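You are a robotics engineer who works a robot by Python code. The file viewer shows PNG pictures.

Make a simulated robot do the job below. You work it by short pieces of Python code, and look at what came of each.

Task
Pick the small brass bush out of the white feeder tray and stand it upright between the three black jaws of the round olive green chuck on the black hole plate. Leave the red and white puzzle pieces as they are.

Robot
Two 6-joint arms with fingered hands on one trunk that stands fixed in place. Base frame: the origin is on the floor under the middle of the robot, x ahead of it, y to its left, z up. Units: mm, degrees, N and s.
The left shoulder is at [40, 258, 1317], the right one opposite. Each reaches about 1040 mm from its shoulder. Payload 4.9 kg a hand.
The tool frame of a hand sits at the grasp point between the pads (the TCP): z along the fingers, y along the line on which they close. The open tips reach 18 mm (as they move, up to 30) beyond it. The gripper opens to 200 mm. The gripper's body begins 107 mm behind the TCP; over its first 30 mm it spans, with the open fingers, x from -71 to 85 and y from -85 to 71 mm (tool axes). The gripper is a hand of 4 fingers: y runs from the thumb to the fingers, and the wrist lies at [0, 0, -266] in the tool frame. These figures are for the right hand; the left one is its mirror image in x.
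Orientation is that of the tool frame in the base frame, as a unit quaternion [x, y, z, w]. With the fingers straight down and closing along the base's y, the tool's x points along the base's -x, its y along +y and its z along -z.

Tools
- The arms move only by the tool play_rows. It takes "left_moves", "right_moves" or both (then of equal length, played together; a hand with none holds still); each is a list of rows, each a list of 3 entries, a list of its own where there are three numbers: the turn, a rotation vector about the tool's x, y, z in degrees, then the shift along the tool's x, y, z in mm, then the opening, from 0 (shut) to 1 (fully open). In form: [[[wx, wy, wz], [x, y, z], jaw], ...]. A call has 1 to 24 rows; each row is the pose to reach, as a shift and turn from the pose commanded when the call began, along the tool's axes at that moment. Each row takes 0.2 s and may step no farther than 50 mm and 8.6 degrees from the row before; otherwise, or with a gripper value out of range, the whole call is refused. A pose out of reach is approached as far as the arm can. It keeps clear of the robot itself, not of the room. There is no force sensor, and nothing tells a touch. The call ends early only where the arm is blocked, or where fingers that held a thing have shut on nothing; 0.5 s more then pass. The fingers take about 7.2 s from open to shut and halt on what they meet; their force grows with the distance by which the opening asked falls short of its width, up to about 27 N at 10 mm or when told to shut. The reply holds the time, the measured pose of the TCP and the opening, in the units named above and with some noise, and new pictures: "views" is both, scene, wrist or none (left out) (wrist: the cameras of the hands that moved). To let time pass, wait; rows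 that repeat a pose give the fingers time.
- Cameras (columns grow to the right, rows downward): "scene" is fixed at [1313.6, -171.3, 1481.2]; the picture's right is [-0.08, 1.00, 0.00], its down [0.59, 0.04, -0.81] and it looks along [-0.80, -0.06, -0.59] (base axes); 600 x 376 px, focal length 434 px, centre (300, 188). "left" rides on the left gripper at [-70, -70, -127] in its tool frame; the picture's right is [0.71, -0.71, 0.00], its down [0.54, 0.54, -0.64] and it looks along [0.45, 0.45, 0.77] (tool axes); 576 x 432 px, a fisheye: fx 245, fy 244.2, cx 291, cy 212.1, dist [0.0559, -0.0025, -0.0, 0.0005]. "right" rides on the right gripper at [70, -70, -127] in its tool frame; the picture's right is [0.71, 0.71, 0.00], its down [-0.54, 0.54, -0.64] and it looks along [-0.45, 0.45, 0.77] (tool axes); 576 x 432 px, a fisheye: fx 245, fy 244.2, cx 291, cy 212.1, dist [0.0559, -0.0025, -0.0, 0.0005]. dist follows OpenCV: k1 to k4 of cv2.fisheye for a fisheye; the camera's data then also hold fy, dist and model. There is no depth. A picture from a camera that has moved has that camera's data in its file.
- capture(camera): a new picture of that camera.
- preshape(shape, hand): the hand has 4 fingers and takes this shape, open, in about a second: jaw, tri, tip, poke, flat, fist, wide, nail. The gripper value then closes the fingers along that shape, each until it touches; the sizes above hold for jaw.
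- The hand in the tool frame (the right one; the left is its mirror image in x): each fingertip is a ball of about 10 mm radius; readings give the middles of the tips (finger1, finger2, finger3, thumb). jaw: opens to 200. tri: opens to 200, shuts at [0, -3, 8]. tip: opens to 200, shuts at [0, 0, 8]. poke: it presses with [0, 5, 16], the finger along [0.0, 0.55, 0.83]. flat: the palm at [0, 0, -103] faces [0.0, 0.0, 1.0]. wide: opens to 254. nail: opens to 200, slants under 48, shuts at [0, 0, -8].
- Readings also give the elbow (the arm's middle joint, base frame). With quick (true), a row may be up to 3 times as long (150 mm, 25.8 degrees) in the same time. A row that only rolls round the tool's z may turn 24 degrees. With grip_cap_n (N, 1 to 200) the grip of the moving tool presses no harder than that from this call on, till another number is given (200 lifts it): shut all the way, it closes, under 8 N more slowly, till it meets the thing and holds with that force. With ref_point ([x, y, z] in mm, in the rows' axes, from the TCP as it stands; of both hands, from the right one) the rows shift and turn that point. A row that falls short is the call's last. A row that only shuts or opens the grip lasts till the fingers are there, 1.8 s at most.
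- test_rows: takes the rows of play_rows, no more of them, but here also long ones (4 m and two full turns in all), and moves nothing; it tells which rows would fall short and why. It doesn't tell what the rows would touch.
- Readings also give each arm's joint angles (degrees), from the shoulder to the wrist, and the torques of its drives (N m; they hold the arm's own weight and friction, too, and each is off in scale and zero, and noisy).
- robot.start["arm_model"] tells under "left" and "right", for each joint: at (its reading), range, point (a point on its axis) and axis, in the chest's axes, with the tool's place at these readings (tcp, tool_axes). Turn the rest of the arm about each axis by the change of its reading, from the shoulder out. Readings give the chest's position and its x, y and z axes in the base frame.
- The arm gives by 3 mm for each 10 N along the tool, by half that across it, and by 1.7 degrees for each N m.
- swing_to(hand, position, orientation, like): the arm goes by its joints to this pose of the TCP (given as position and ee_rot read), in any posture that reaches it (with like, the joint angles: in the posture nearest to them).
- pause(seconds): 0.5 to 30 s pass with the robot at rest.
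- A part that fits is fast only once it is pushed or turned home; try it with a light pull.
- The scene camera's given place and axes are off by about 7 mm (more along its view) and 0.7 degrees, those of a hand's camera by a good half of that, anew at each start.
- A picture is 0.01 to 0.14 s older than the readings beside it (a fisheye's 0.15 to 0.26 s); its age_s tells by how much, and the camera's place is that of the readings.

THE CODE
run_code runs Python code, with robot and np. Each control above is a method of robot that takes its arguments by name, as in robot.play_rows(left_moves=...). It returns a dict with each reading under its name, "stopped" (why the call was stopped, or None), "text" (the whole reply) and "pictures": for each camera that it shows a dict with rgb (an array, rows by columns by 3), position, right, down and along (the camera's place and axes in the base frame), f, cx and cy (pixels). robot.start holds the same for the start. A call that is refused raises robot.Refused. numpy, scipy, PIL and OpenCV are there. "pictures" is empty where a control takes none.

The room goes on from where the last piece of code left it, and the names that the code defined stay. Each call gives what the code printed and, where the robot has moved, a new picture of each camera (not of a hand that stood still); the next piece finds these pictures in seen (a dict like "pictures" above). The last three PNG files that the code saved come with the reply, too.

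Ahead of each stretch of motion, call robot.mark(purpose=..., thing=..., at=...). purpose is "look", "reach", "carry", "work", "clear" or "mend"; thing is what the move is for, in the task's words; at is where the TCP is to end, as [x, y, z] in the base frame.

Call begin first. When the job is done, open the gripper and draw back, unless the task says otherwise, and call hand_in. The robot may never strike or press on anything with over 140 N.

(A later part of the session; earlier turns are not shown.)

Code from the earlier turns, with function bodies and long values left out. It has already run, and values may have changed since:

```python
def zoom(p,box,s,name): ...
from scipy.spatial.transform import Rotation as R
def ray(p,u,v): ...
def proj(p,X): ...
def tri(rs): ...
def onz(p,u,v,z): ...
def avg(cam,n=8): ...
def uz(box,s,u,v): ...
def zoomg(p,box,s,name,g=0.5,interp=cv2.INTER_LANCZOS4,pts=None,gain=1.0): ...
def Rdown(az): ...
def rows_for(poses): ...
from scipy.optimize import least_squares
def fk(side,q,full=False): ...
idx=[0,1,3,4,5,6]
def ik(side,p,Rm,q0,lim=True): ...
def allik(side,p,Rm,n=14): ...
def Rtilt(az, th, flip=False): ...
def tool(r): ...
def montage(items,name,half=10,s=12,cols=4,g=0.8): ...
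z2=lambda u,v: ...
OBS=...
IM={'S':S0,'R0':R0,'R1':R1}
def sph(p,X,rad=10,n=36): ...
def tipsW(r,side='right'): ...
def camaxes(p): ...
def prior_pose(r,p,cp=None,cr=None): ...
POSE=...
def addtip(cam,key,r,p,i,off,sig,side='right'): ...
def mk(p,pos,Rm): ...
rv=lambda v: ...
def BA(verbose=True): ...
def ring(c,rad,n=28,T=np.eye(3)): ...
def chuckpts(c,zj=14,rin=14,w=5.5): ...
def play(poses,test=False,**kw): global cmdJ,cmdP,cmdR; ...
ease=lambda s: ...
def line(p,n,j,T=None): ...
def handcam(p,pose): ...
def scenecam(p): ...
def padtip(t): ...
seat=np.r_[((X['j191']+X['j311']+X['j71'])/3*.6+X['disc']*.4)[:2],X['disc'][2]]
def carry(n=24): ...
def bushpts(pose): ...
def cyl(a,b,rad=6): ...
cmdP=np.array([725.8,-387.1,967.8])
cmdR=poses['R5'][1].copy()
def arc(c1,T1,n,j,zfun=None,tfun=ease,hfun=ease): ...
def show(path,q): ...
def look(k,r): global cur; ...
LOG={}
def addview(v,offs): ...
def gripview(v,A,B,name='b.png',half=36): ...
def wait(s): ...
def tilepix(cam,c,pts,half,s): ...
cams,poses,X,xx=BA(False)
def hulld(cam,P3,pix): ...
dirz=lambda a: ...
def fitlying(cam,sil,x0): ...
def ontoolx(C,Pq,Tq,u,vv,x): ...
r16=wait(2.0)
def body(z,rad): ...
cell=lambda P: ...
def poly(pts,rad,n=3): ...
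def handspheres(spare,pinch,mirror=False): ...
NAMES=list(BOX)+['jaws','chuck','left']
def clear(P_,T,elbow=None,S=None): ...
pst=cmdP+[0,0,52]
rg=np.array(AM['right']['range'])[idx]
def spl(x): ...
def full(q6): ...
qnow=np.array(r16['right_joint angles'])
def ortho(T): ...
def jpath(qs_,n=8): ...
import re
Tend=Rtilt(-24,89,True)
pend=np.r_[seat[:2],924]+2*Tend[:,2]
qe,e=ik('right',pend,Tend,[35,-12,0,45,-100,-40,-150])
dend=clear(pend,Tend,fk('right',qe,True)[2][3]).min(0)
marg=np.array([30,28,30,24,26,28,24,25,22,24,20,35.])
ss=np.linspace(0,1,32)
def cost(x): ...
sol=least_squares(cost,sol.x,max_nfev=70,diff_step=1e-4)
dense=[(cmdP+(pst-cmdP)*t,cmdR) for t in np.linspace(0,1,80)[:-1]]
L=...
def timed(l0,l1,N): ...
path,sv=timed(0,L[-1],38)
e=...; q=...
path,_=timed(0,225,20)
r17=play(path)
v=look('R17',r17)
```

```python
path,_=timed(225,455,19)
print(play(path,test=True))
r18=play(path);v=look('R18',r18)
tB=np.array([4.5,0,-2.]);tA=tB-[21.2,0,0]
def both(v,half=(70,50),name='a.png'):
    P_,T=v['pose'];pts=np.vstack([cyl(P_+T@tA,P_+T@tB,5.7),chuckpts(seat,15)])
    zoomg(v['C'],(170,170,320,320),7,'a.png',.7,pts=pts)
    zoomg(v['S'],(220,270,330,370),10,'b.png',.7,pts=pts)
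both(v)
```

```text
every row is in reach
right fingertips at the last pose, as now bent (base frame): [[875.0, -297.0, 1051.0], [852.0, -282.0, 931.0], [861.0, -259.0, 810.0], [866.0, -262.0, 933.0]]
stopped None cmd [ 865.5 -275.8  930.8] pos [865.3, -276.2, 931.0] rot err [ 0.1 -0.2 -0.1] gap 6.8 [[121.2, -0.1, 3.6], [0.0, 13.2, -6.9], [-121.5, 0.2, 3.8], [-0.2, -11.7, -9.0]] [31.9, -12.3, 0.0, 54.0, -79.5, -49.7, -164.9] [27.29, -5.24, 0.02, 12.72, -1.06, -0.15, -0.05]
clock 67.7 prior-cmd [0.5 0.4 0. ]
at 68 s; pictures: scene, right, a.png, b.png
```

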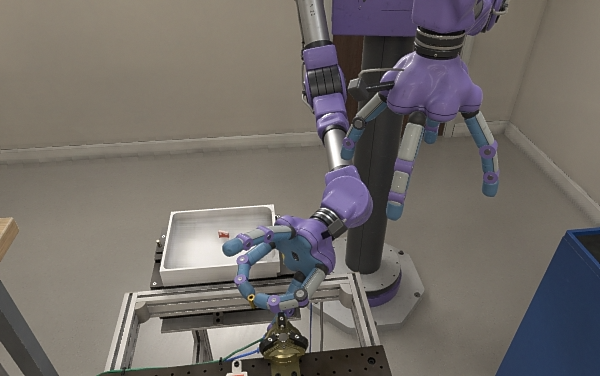

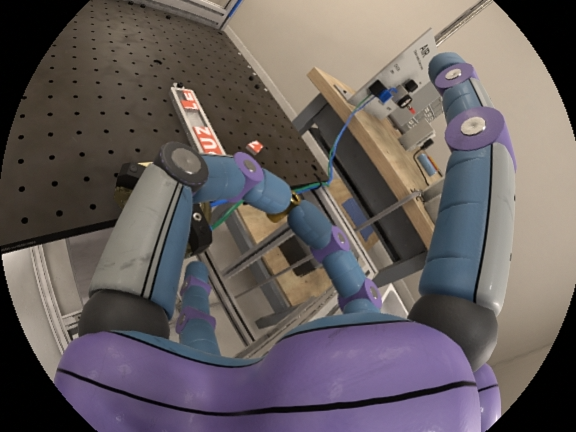

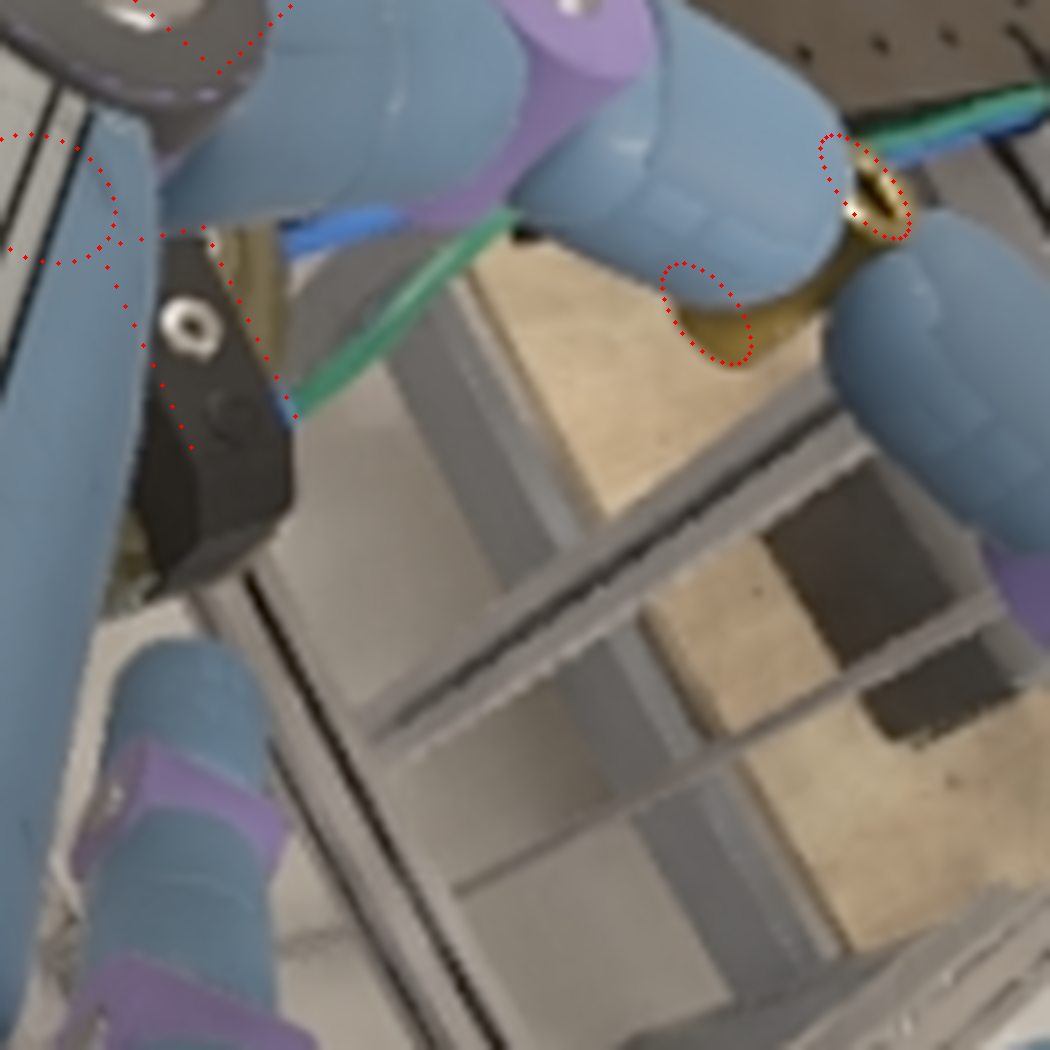

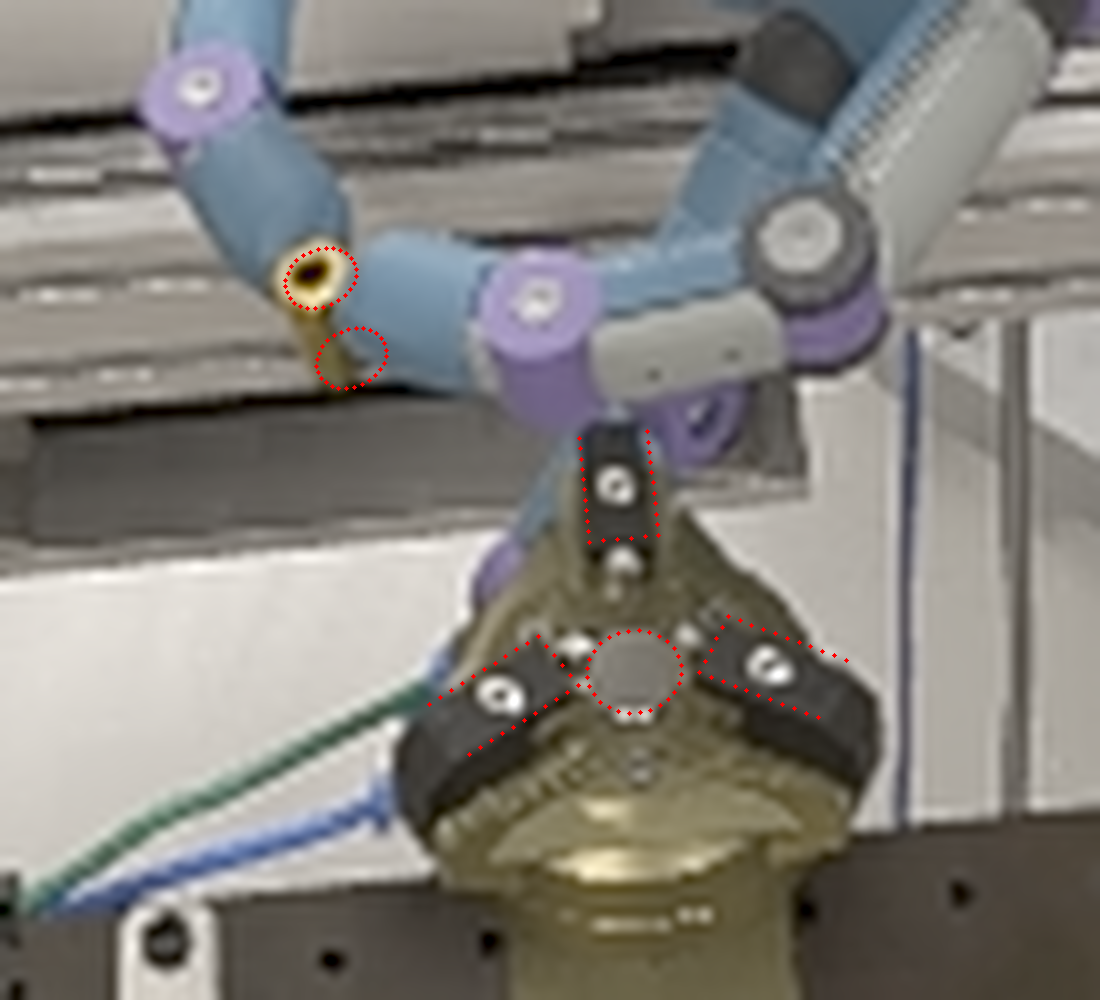

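```python
def inhand(v): P_,T=v['pose'];return proj(v['C'],cyl(P_+T@tA,P_+T@tB,5.7))
montage([(k,LOG[k]['C'],(283,208),inhand(LOG[k])) for k in ['R17','R18']],'a.png',half=24,s=14,cols=2,g=.7)
montage([(k,LOG[k]['S'],proj(LOG[k]['S'],LOG[k]['pose'][0]+LOG[k]['pose'][1]@(tA+tB)/2),proj(LOG[k]['S'],cyl(*[LOG[k]['pose'][0]+LOG[k]['pose'][1]@t for t in (tA,tB)],5.7))) for k in ['R17','R18']],'b.png',half=14,s=24,cols=2,g=.8)
montage([(n,v['C'],proj(v['C'],X[n])) for n in ['j191','j71','plateR','frameL']],'c.png')
```

```text
at 68 s; pictures: a.png, b.png, c.png
```

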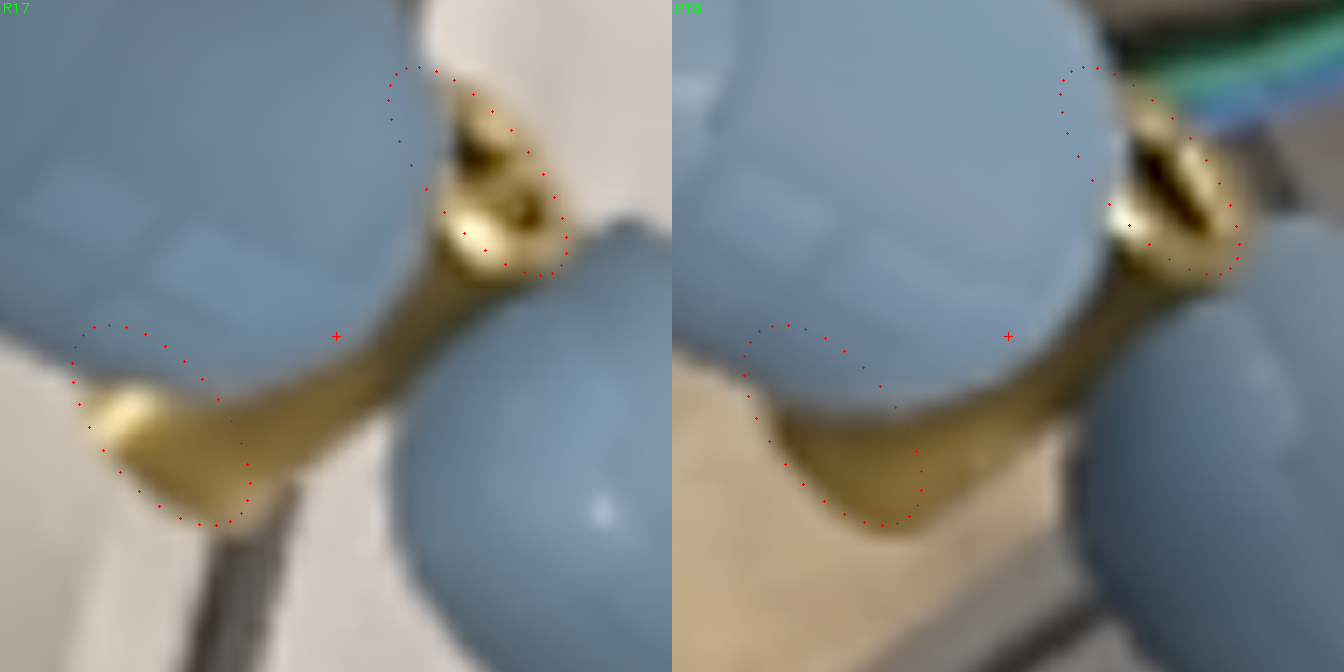

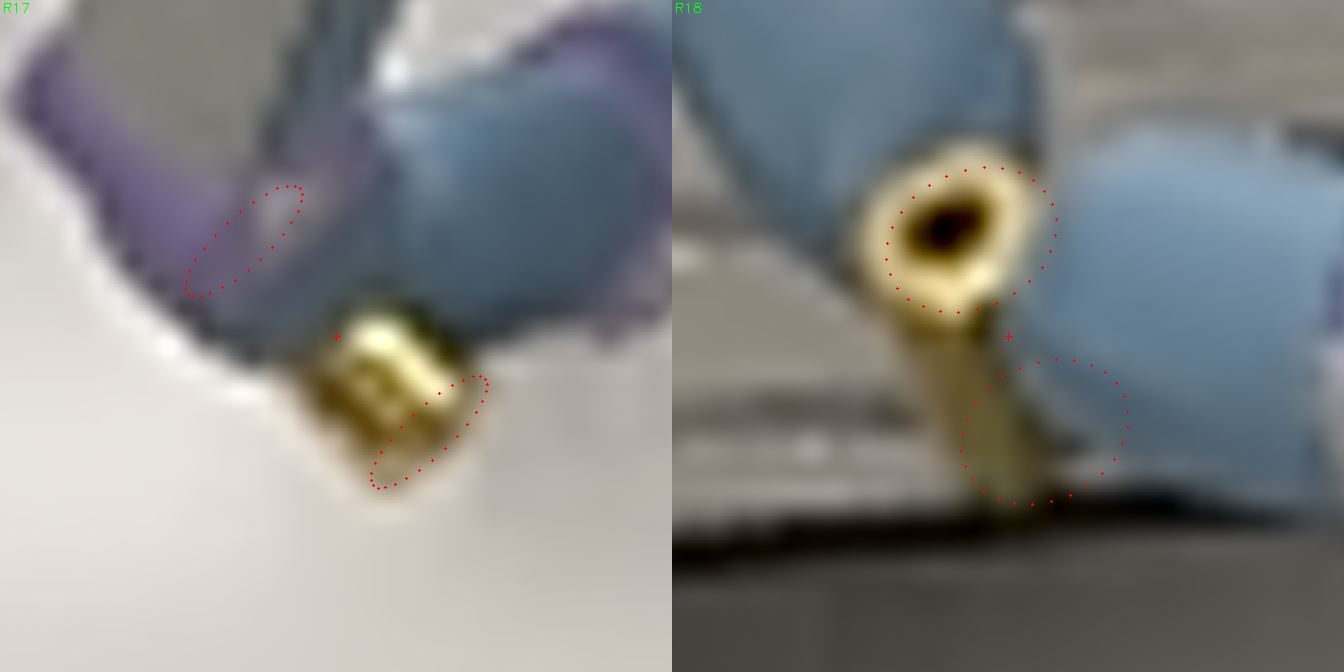

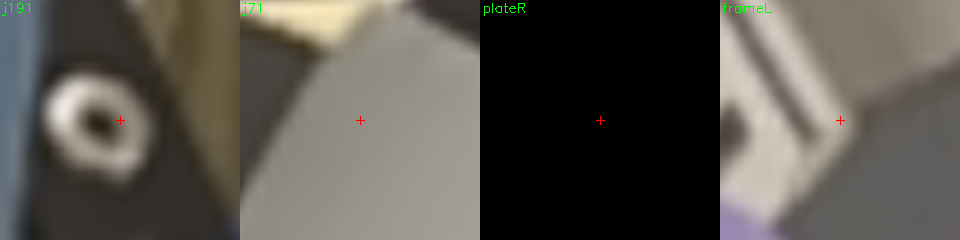

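```python
path,_=timed(455,L[-1],9)
path=[(p+np.array([0.2,1.0,-3.0])*ease((i+1)/9),T,j) for i,(p,T,j) in enumerate(path)]
r19=play(path);v=look('R19',r19)
def both(v):
    P_,T=v['pose'];pts=np.vstack([cyl(P_+T@tA,P_+T@tB,5.7),ring(seat,7.5),[X[n] for n in('j191','j71','j311')],[seat+10.2*dirz(a)+[0,0,15.5] for a in (71,191,311)]])
    zoomg(v['C'],(205,185,315,290),10,'a.png',.7,pts=pts)
    zoomg(v['S'],(258,305,310,357),20,'b.png',.7,pts=pts)
both(v)
```

```text
stopped None cmd [ 897.8 -223.1  921. ] pos [898.9, -222.5, 920.3] rot err [-0.1  0.1 -0.1] gap 6.0 [[121.2, -0.1, 3.6], [0.0, 13.2, -6.9], [-120.7, 0.4, 2.9], [-0.2, -11.6, -8.2]] [35.6, -11.9, 0.0, 41.8, -105.3, -40.1, -150.2] [26.86, -4.77, 0.39, 12.78, -0.75, -0.67, -0.09]
clock 69.9 prior-cmd [ 1.3  0.3 -0.8]
at 70 s; pictures: scene, right, a.png, b.png
```

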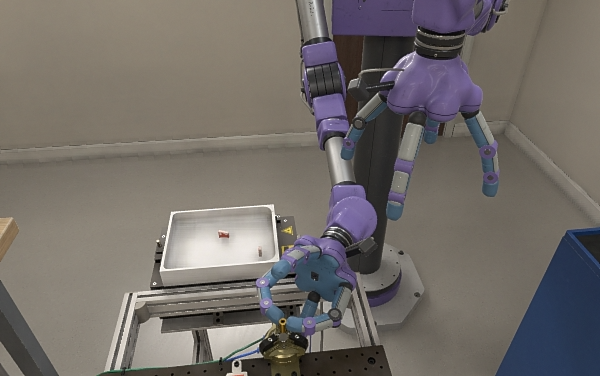

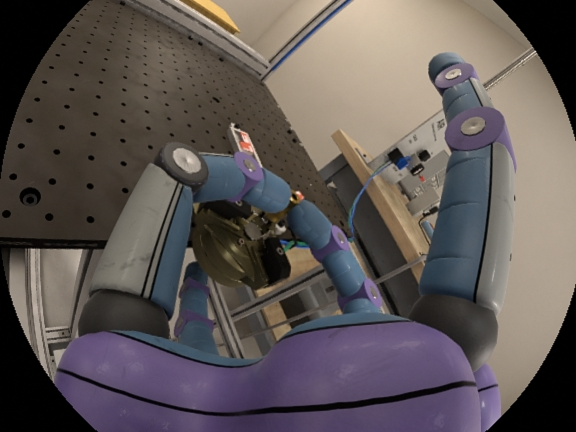

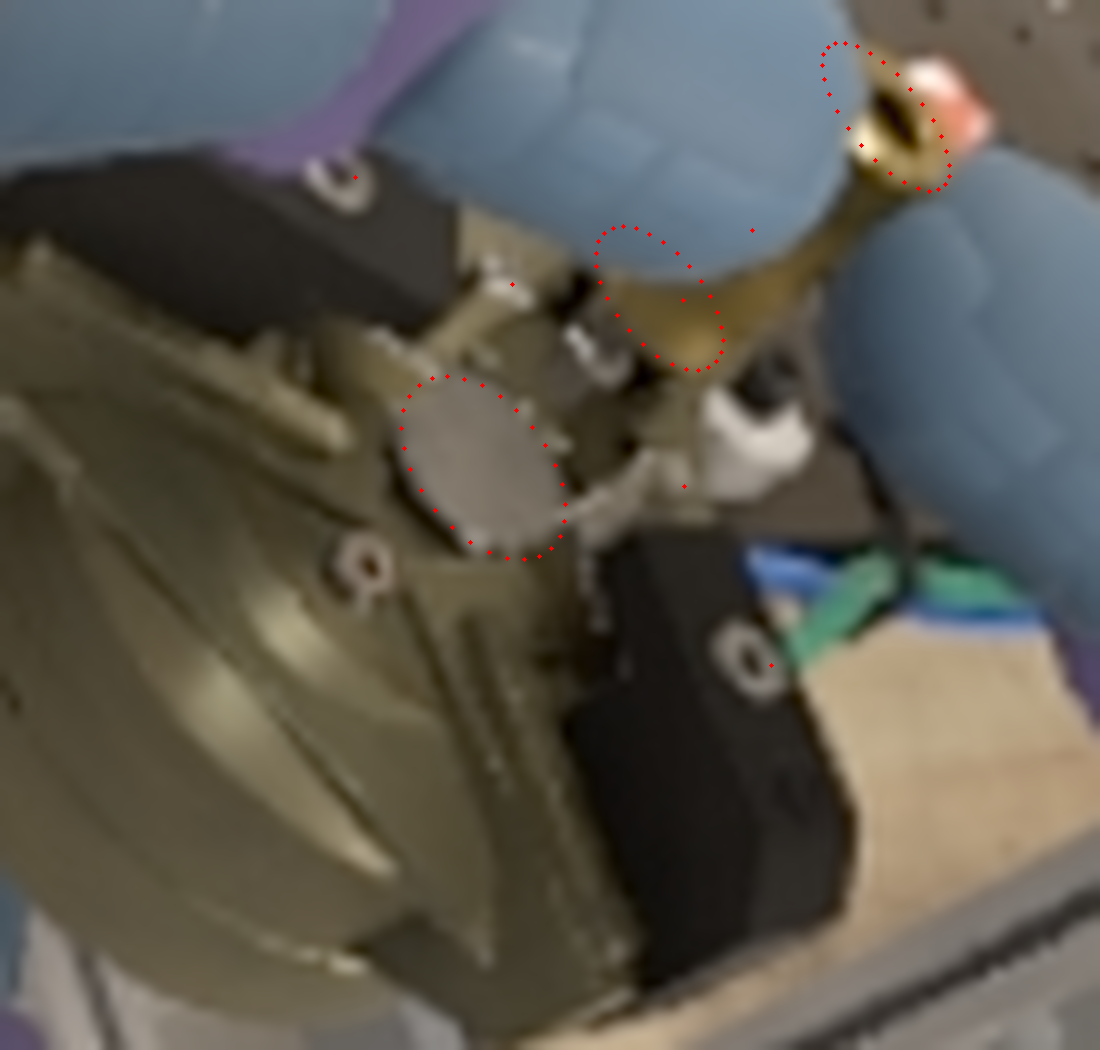

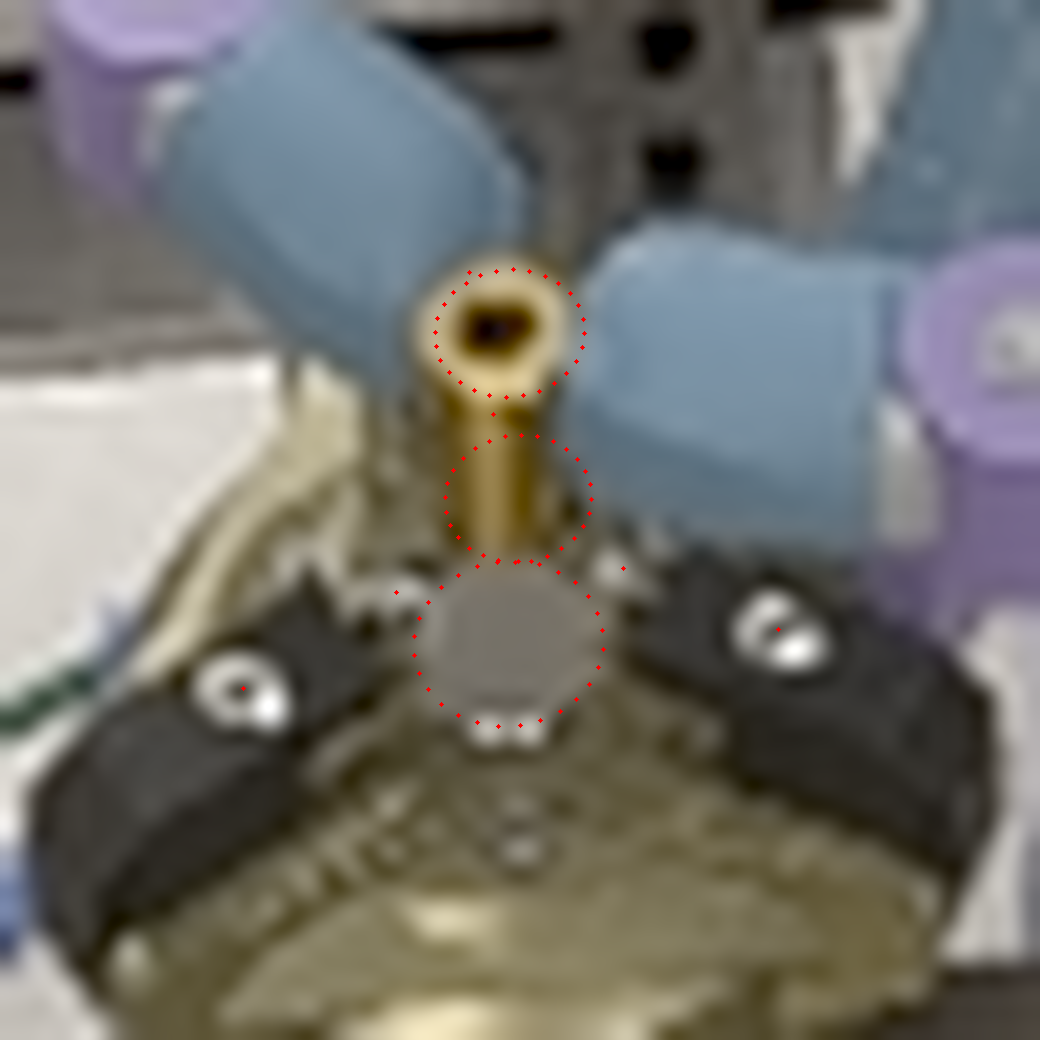

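```python
addview(LOG['R18'],{'j191':(-1.8,0)})
addview(v,{'j191':(-1.9,-.5),'j71':(-1.5,0),'disc':(-.4,-.4)})
OBS['R19']['top19']=uz((205,185),10,892,118);OBS['S']['top19']=uz((258,305),20,497,328)
OBS['R19']['bolt']=(30.5,197);
cams,poses,X,xx=BA(False)
P19,T19=poses['R19'];cj=(X['j191']+X['j311']+X['j71'])/3
seat=np.r_[(cj*.5+X['disc']*.5)[:2],X['disc'][2]]
print('true-cmd',P19-cmdP,'screws',cj,'disc',X['disc'],'top',X['top19'],'top-seat',X['top19']-seat,'tool',T19.T@(X['top19']-P19),'axis',T19[:,0]*57.3)
tp=X['top19']
it=[]
for n,c,h in [('H',cams['R19'],24),('S',scenecam(v['S']),24)]:
    it.append((n,c,proj(c,tp-[0,0,16]),proj(c,np.vstack([cyl(tp-[0,0,21.2],tp,5.7),ring(seat,7.5)]))))
montage(it[:1],'a.png',half=36,s=13,cols=1,g=.6);montage(it[1:],'b.png',half=16,s=28,cols=1,g=.7)
```

```text
true-cmd [ 1.1  0.1 -0.7] screws [ 896.3 -223.4  898.2] disc [ 896.4 -223.1  883.1] top [ 897.2 -222.9  924.8] top-seat [ 0.9  0.4 41.7] tool [ 4.5  0.5 -1.6] axis [ 1.  -0.3 57.3]
at 70 s; pictures: a.png, b.png
```

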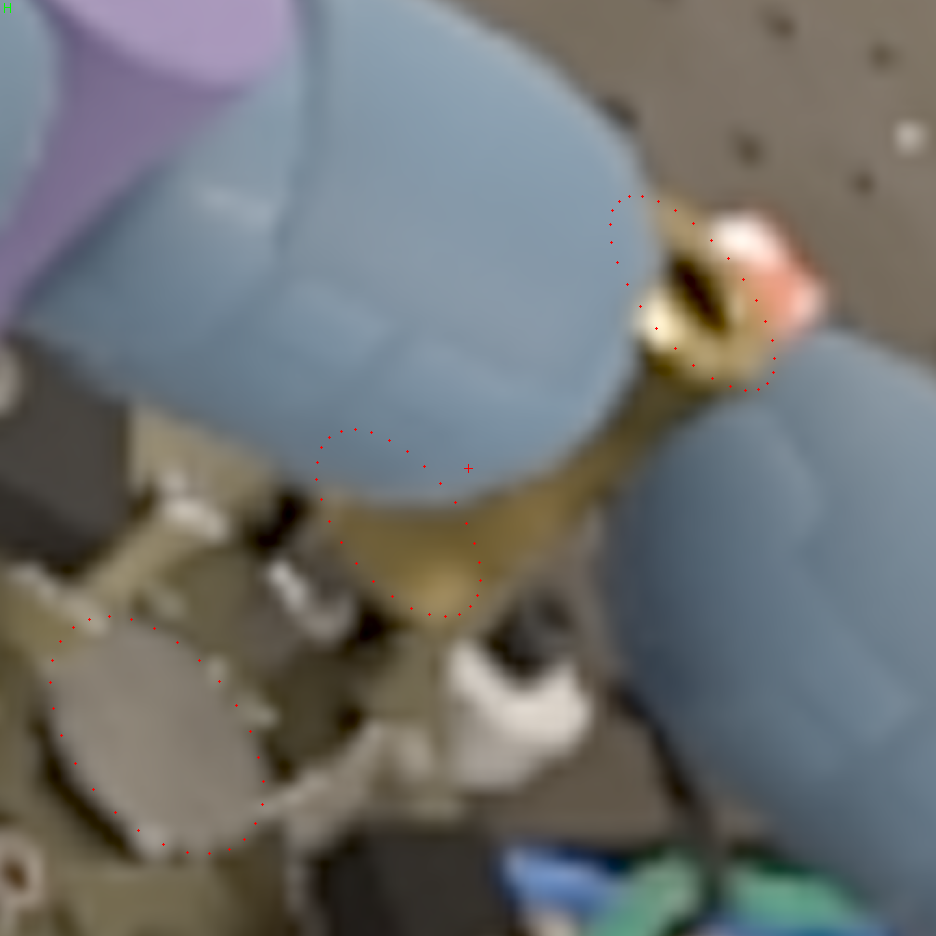

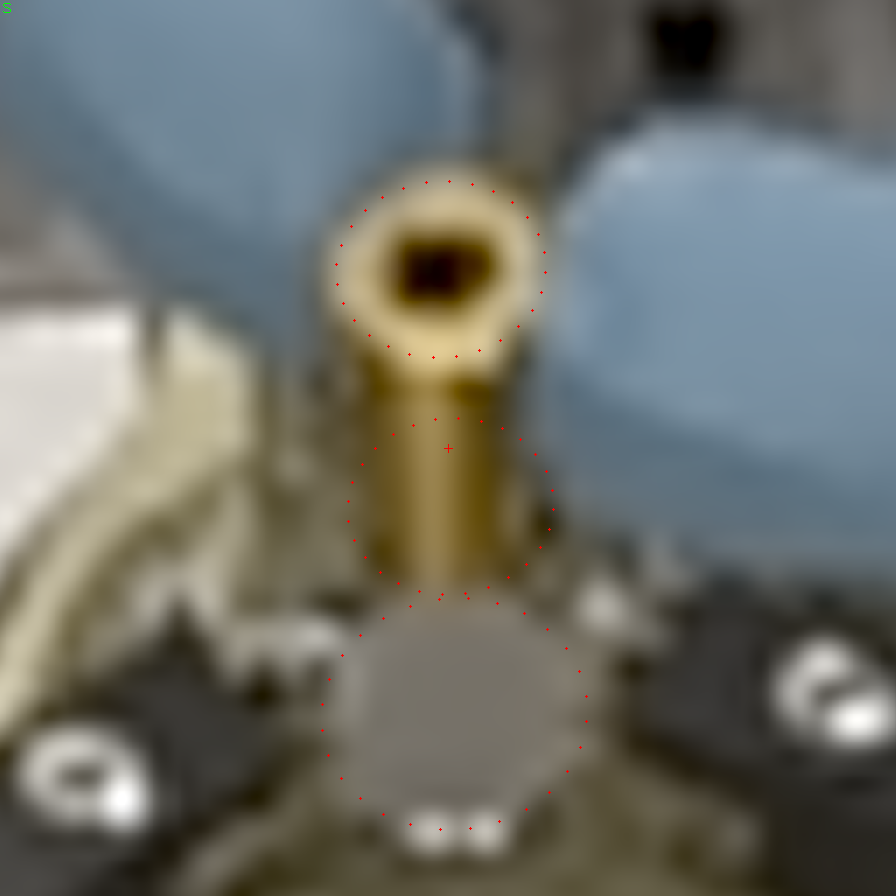

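```python
g=cmdP+np.array([-1.3,0.0,-10.3])
r20=play(line(g,6,0.0));v=look('R20',r20)
tB=np.array([4.5,.5,-1.6]);tA=tB-[21.2,0,0]
both(v)
```

```text
stopped None cmd [ 896.5 -223.1  910.7] pos [897.4, -225.1, 910.5] rot err [-0.1  0.1 -0.1] gap 6.0 [[121.2, -0.1, 3.6], [0.0, 13.2, -6.9], [-120.7, 0.4, 2.9], [-0.2, -11.6, -8.2]] [36.0, -11.7, 0.0, 39.7, -107.1, -40.9, -147.3] [27.92, -5.55, 0.25, 12.26, -0.91, -0.88, -0.04]
clock 71.4 prior-cmd [ 1.  -0.8  0.3]
at 71 s; pictures: scene, right, a.png, b.png
```

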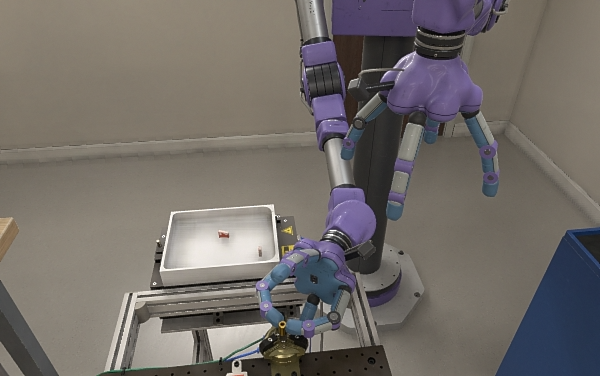

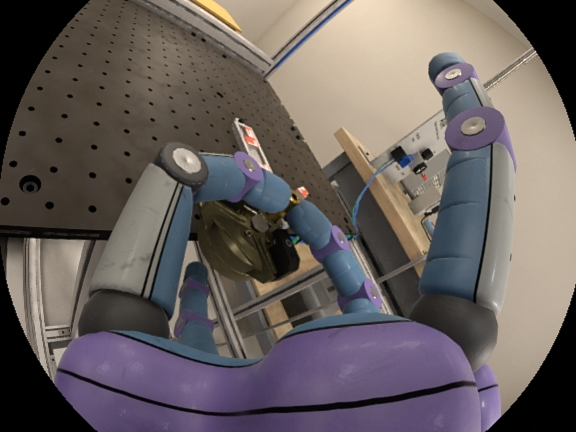

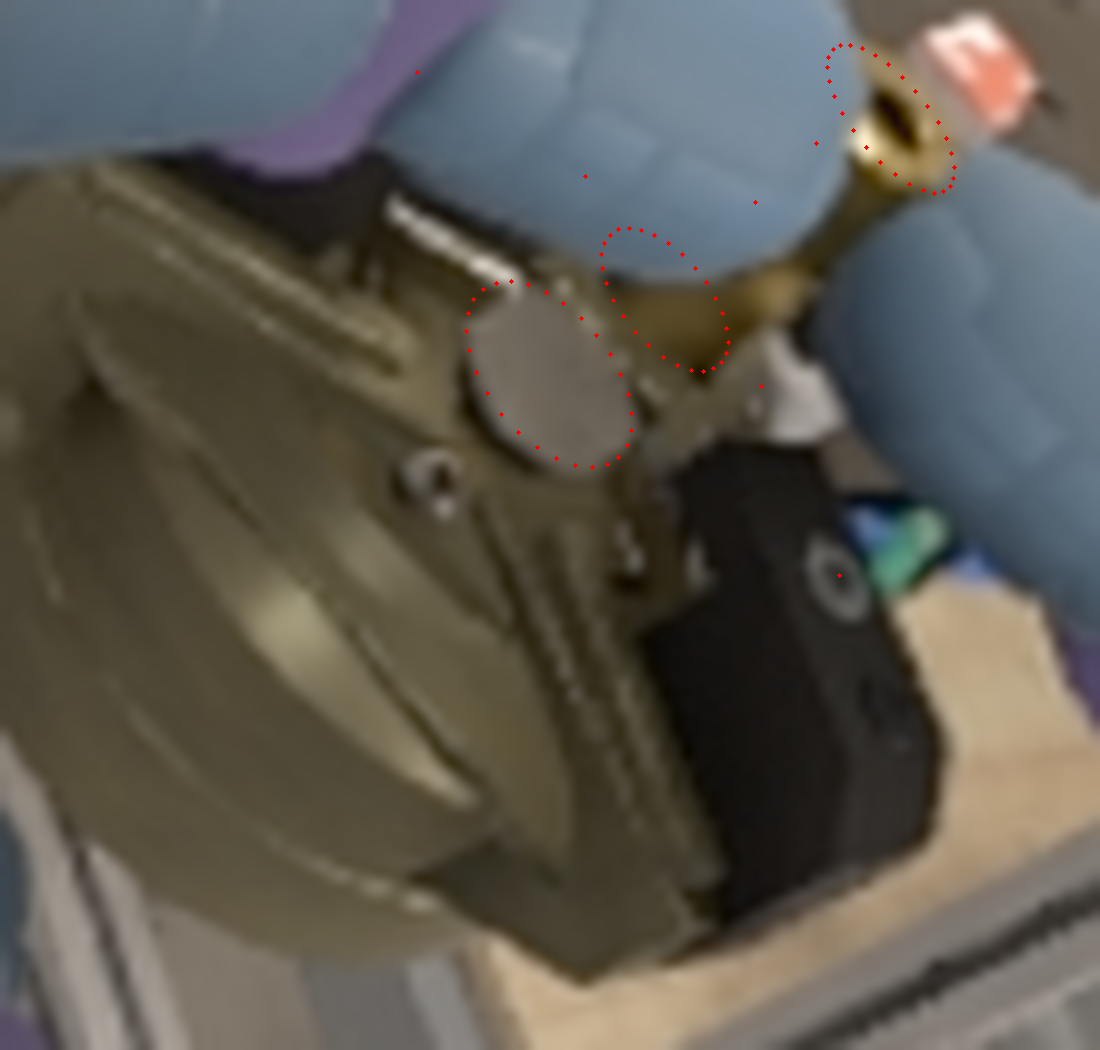

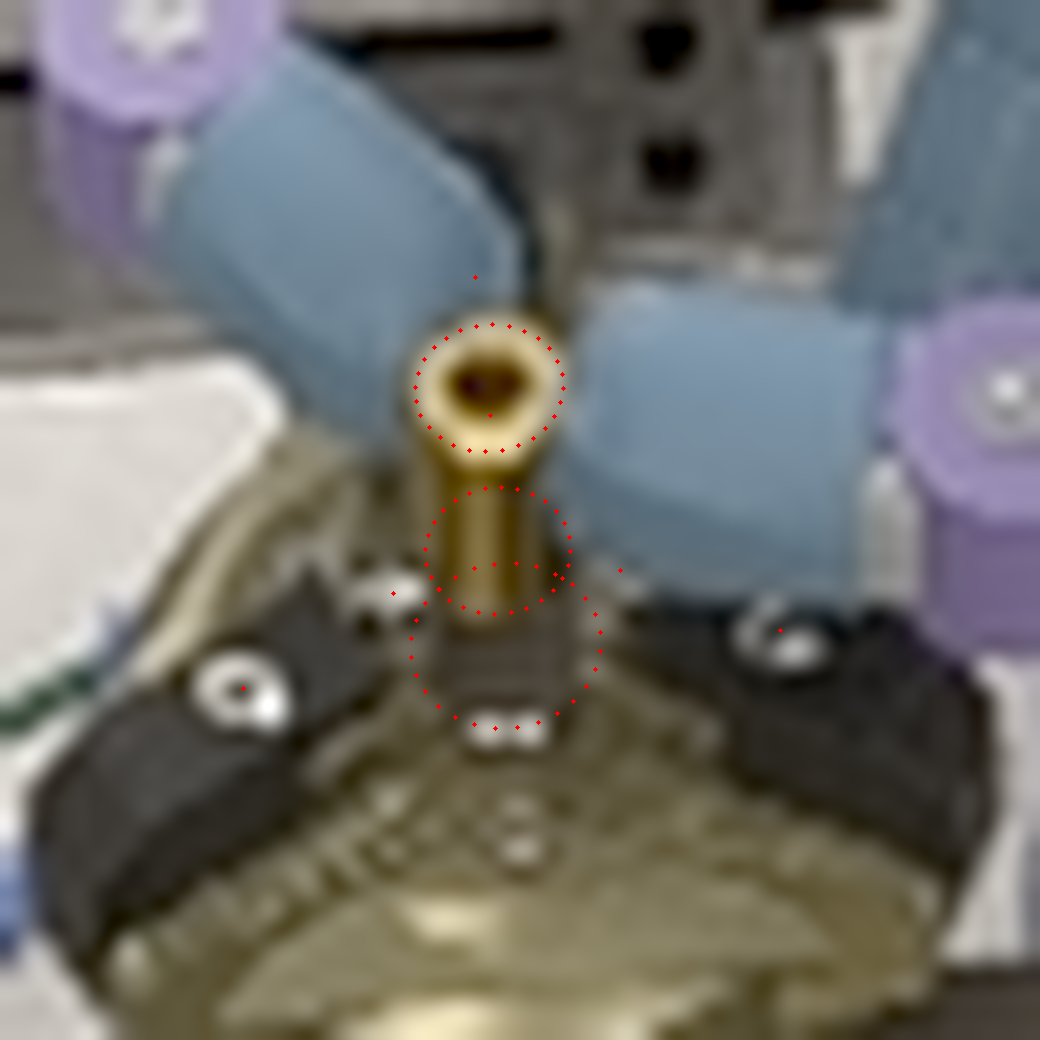

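```python
addview(v,{'j191':(-.2,.3),'disc':(-.1,.2)})
OBS['R20']['top20']=uz((205,185),10,892,118);OBS['S']['top20']=uz((258,305),20,488,386)
cams,poses,X,xx=BA(False)
P20,T20=poses['R20'];cj=(X['j191']+X['j311']+X['j71'])/3
seat=np.r_[(cj*.5+X['disc']*.5)[:2],X['disc'][2]]
print('true',P20,'true-cmd',P20-cmdP,'screws',cj,'seat',seat,'top-seat',X['top20']-seat,'tool',T20.T@(X['top20']-P20))
```

```text
true [ 897.6 -224.   911.1] true-cmd [ 1.1 -0.9  0.4] screws [ 896.3 -223.4  898.2] seat [ 896.3 -223.3  883.1] top-seat [-0.4 -0.6 32.6] tool [ 4.5  0.5 -1.6]
at 71 s; pictures: none, as the robot has not moved
```

```python
g=cmdP+np.array([-.4,.9,-1.9])
r21=play(line(g,2,0.0))
robot.mark(purpose='clear',thing='small brass bush',at=g.tolist())
r21=play([(g,cmdR.copy(),.10)]*2);v=look('R21',r21)
def final(v):
    pts=cyl(seat,seat+[0,0,21.2],5.7)
    montage([('H',v['C'],proj(v['C'],seat+[0,0,12]),proj(v['C'],pts))],'a.png',half=44,s=11,cols=1,g=.65)
    montage([('S',v['S'],proj(v['S'],seat+[0,0,12]),proj(v['S'],pts))],'b.png',half=24,s=20,cols=1,g=.7)
final(v)
```

```text
stopped None cmd [ 896.1 -222.2  908.8] pos [895.4, -223.3, 908.3] rot err [-0.2  0.1 -0.2] gap 6.0 [[121.2, -0.1, 3.6], [0.0, 13.2, -6.9], [-120.7, 0.4, 2.9], [-0.2, -11.6, -8.2]] [36.0, -11.8, 0.0, 39.4, -107.5, -41.1, -146.8] [28.14, -5.5, 0.21, 12.22, -0.89, -0.88, -0.05]
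stopped None cmd [ 896.1 -222.2  908.8] pos [895.4, -223.2, 908.3] rot err [-0.1  0.1  0.1] gap 19.8 [[144.5, -0.4, -10.7], [-0.1, 19.9, -8.6], [-146.0, 0.6, -12.5], [0.2, -18.5, -8.0]] [36.0, -11.8, 0.0, 39.4, -107.5, -41.1, -146.8] [27.81, -5.12, 0.31, 12.53, -0.78, -0.75, -0.06]
clock 73.5 prior-cmd [-0.  -0.4 -0.3]
at 74 s; pictures: scene, right, a.png, b.png
```

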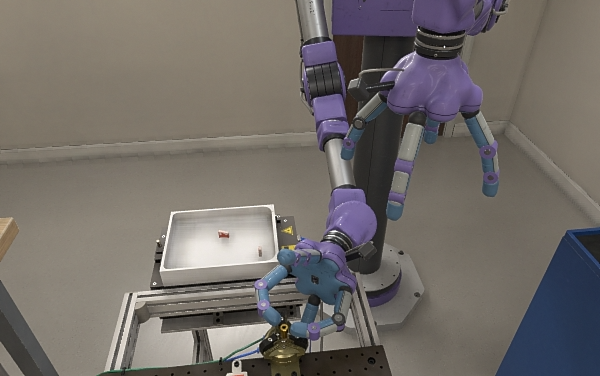

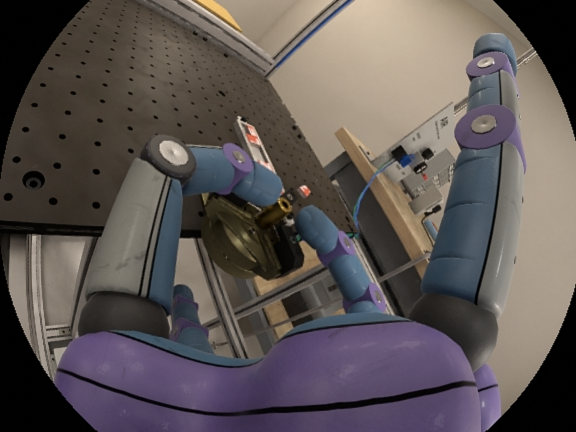

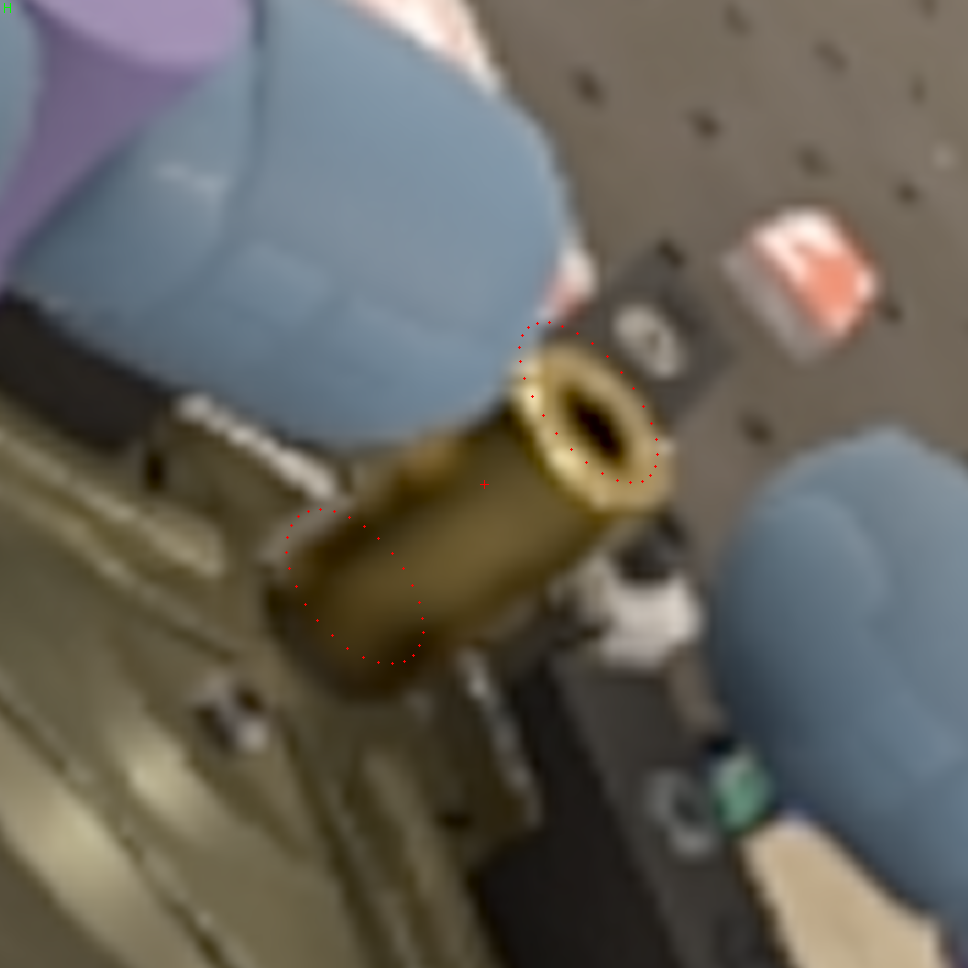

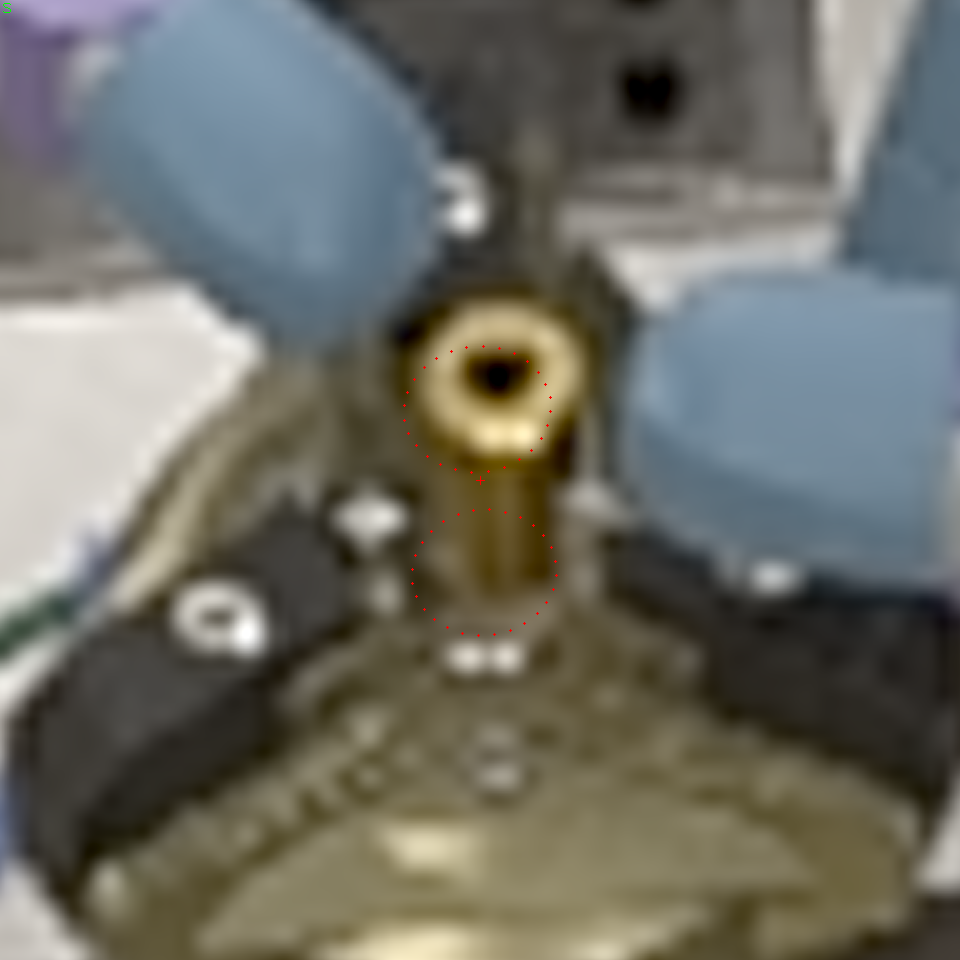

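```python
cH=seat+[0,0,12]
montage([(n,v['C'],proj(v['C'],X[n])) for n in ['j191','j311']],'c.png',cols=2)
IM['R21']=v['H'];POSE['R21']=v['pose']
q=tilepix(v['C'],cH,[(594,425),(686,812),(648,340)],44,11)
OBS['R21']={'top21':tuple(q[0]),'j191':tuple(q[1]),'j311':tuple(q[2])}
OBS['S']['top21']=tuple(tilepix(v['S'],cH,[(498,375)],24,20)[0])
cams,poses,X,xx=BA(False)
cj=(X['j191']+X['j311']+X['j71'])/3;seat=np.r_[(cj*.5+X['disc']*.5)[:2],X['disc'][2]]
P21,T21=poses['R21'];tp=X['top21']
print('true',P21,P21-cmdP,'seat',seat,'top-seat',tp-seat,'tool',T21.T@(tp-P21))
pts=np.vstack([cyl(tp-[0,0,21.2],tp,5.7),ring(seat,7.5)]+[ring(seat+10.2*dirz(a)+[0,0,15.5],2,10) for a in(71,191,311)])
montage([('H',cams['R21'],proj(cams['R21'],cH),proj(cams['R21'],pts))],'a.png',half=30,s=16,cols=1,g=.55)
SS=scenecam(v['S']);montage([('S',SS,proj(SS,cH),proj(SS,pts))],'b.png',half=16,s=28,cols=1,g=.7)
```

```text
true [ 896.4 -222.5  908.3] [ 0.3 -0.2 -0.5] seat [ 896.2 -223.3  883.1] top-seat [-2.4  1.7 21.8] tool [-3.4  0.2 -2.6]
at 74 s; pictures: c.png, a.png, b.png
```

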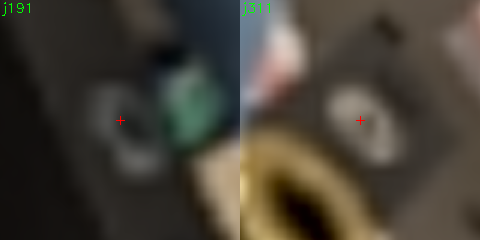

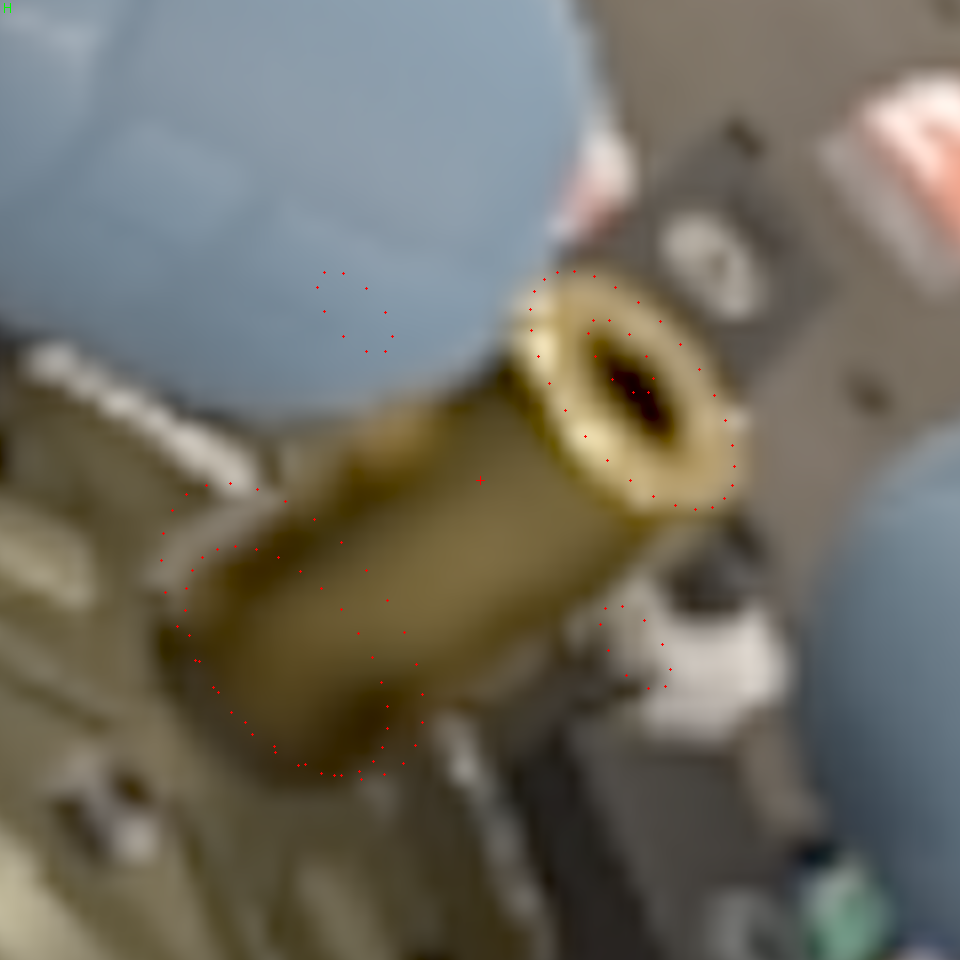

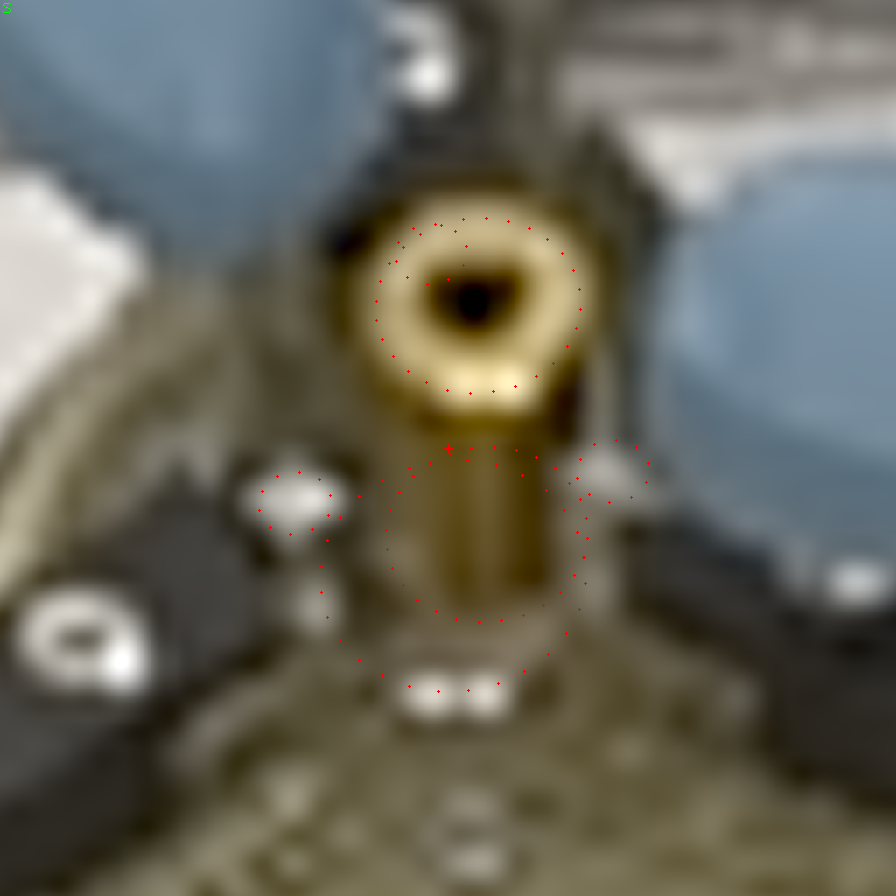

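```python
HO=np.vstack([handspheres([(50,-108),(100,-66),(128,-32),(146,-13)],[(50,-108),(70,-52),(45,-19),(20,-8)]),handspheres([(50,-108),(100,-66),(128,-32),(146,-13)],[(50,-108),(75,-50),(55,-12),(40,8)])])
back,_=timed(L[-1],215,21)
up=cmdP+[0,0,13]
ps=[(cmdP+[0,0,z],cmdR.copy(),.10) for z in (3,8,12)]
off=up-dense[-1][0]
ps+=[(p+off*(1-ease(min(1,(i+1)/5))),T,.3) for i,(p,T,_) in enumerate(back)]
q=np.array(r21['right_joint angles'])
for (p,T,_),(pp,Tq,_) in zip(ps,[(cmdP,cmdR,0)]+ps):
    q,e=ik('right',p,T,q);d=clear(p,T,fk('right',q,True)[2][3],HO).min(0)
    print(p,round(np.degrees(R.from_matrix(Tq.T@T).magnitude()),1),{n:int(x) for n,x in zip(NAMES,d) if x<25},'to bush',int((np.linalg.norm(p+HO[:,:3]@T.T-tp,axis=1)-HO[:,3]).min()))
print(play(ps,test=True))
```

```text
[ 896.1 -222.2  911.8] 0.0 {'feeder': 20, 'bar': 16, 'jaws': 0} to bush 9
[ 896.1 -222.2  916.8] 0.0 {'bar': 20, 'jaws': 5} to bush 11
[ 896.1 -222.2  920.8] 0.0 {'bar': 23, 'jaws': 9} to bush 13
[ 894. -226.  923.] 1.2 {'bar': 24, 'jaws': 11} to bush 13
[ 889.5 -234.3  925.3] 2.4 {'jaws': 13} to bush 10
[ 882.6 -247.1  927.6] 3.4 {'jaws': 16} to bush 12
[ 875.4 -259.9  929.3] 3.6 {'jaws': 18} to bush 14
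[ 867.9 -272.1  930.5] 3.9 {'jaws': 21} to bush 18
[ 860.6 -283.1  931.5] 4.1 {'jaws': 24} to bush 26
[ 853.  -293.7  932.9] 4.6 {} to bush 37
[ 845.3 -303.4  934.7] 4.8 {} to bush 50
[ 837.1 -312.5  936.7] 5.1 {} to bush 63
[ 828.7 -320.3  938.6] 4.9 {} to bush 77
[ 819.2 -327.5  940.4] 5.1 {} to bush 91
[ 809.  -333.8  941.5] 5.0 {'tray': 24} to bush 90
[ 798.2 -339.5  942.1] 4.9 {'tray': 22} to bush 89
[ 787.1 -344.6  942.2] 5.0 {'tray': 20} to bush 88
[ 775.9 -349.4  941.8] 5.1 {'tray': 18} to bush 87
[ 765.4 -353.9  941.1] 5.2 {'tray': 16} to bush 86
[ 755.3 -358.4  940.3] 5.7 {'tray': 15} to bush 84
[ 746.6 -362.7  939.9] 6.0 {'tray': 13} to bush 81
[ 739.2 -367.   939.7] 6.2 {'tray': 13} to bush 78
[ 734.7 -370.   939.5] 4.3 {'tray': 12} to bush 76
[ 732.5 -371.5  939.4] 2.3 {'tray': 12} to bush 75
every row is in reach
right fingertips at the last pose, as now bent (base frame): [[644.0, -472.0, 994.0], [715.0, -362.0, 931.0], [812.0, -256.0, 900.0], [742.0, -371.0, 958.0]]
at 74 s; pictures: scene
```

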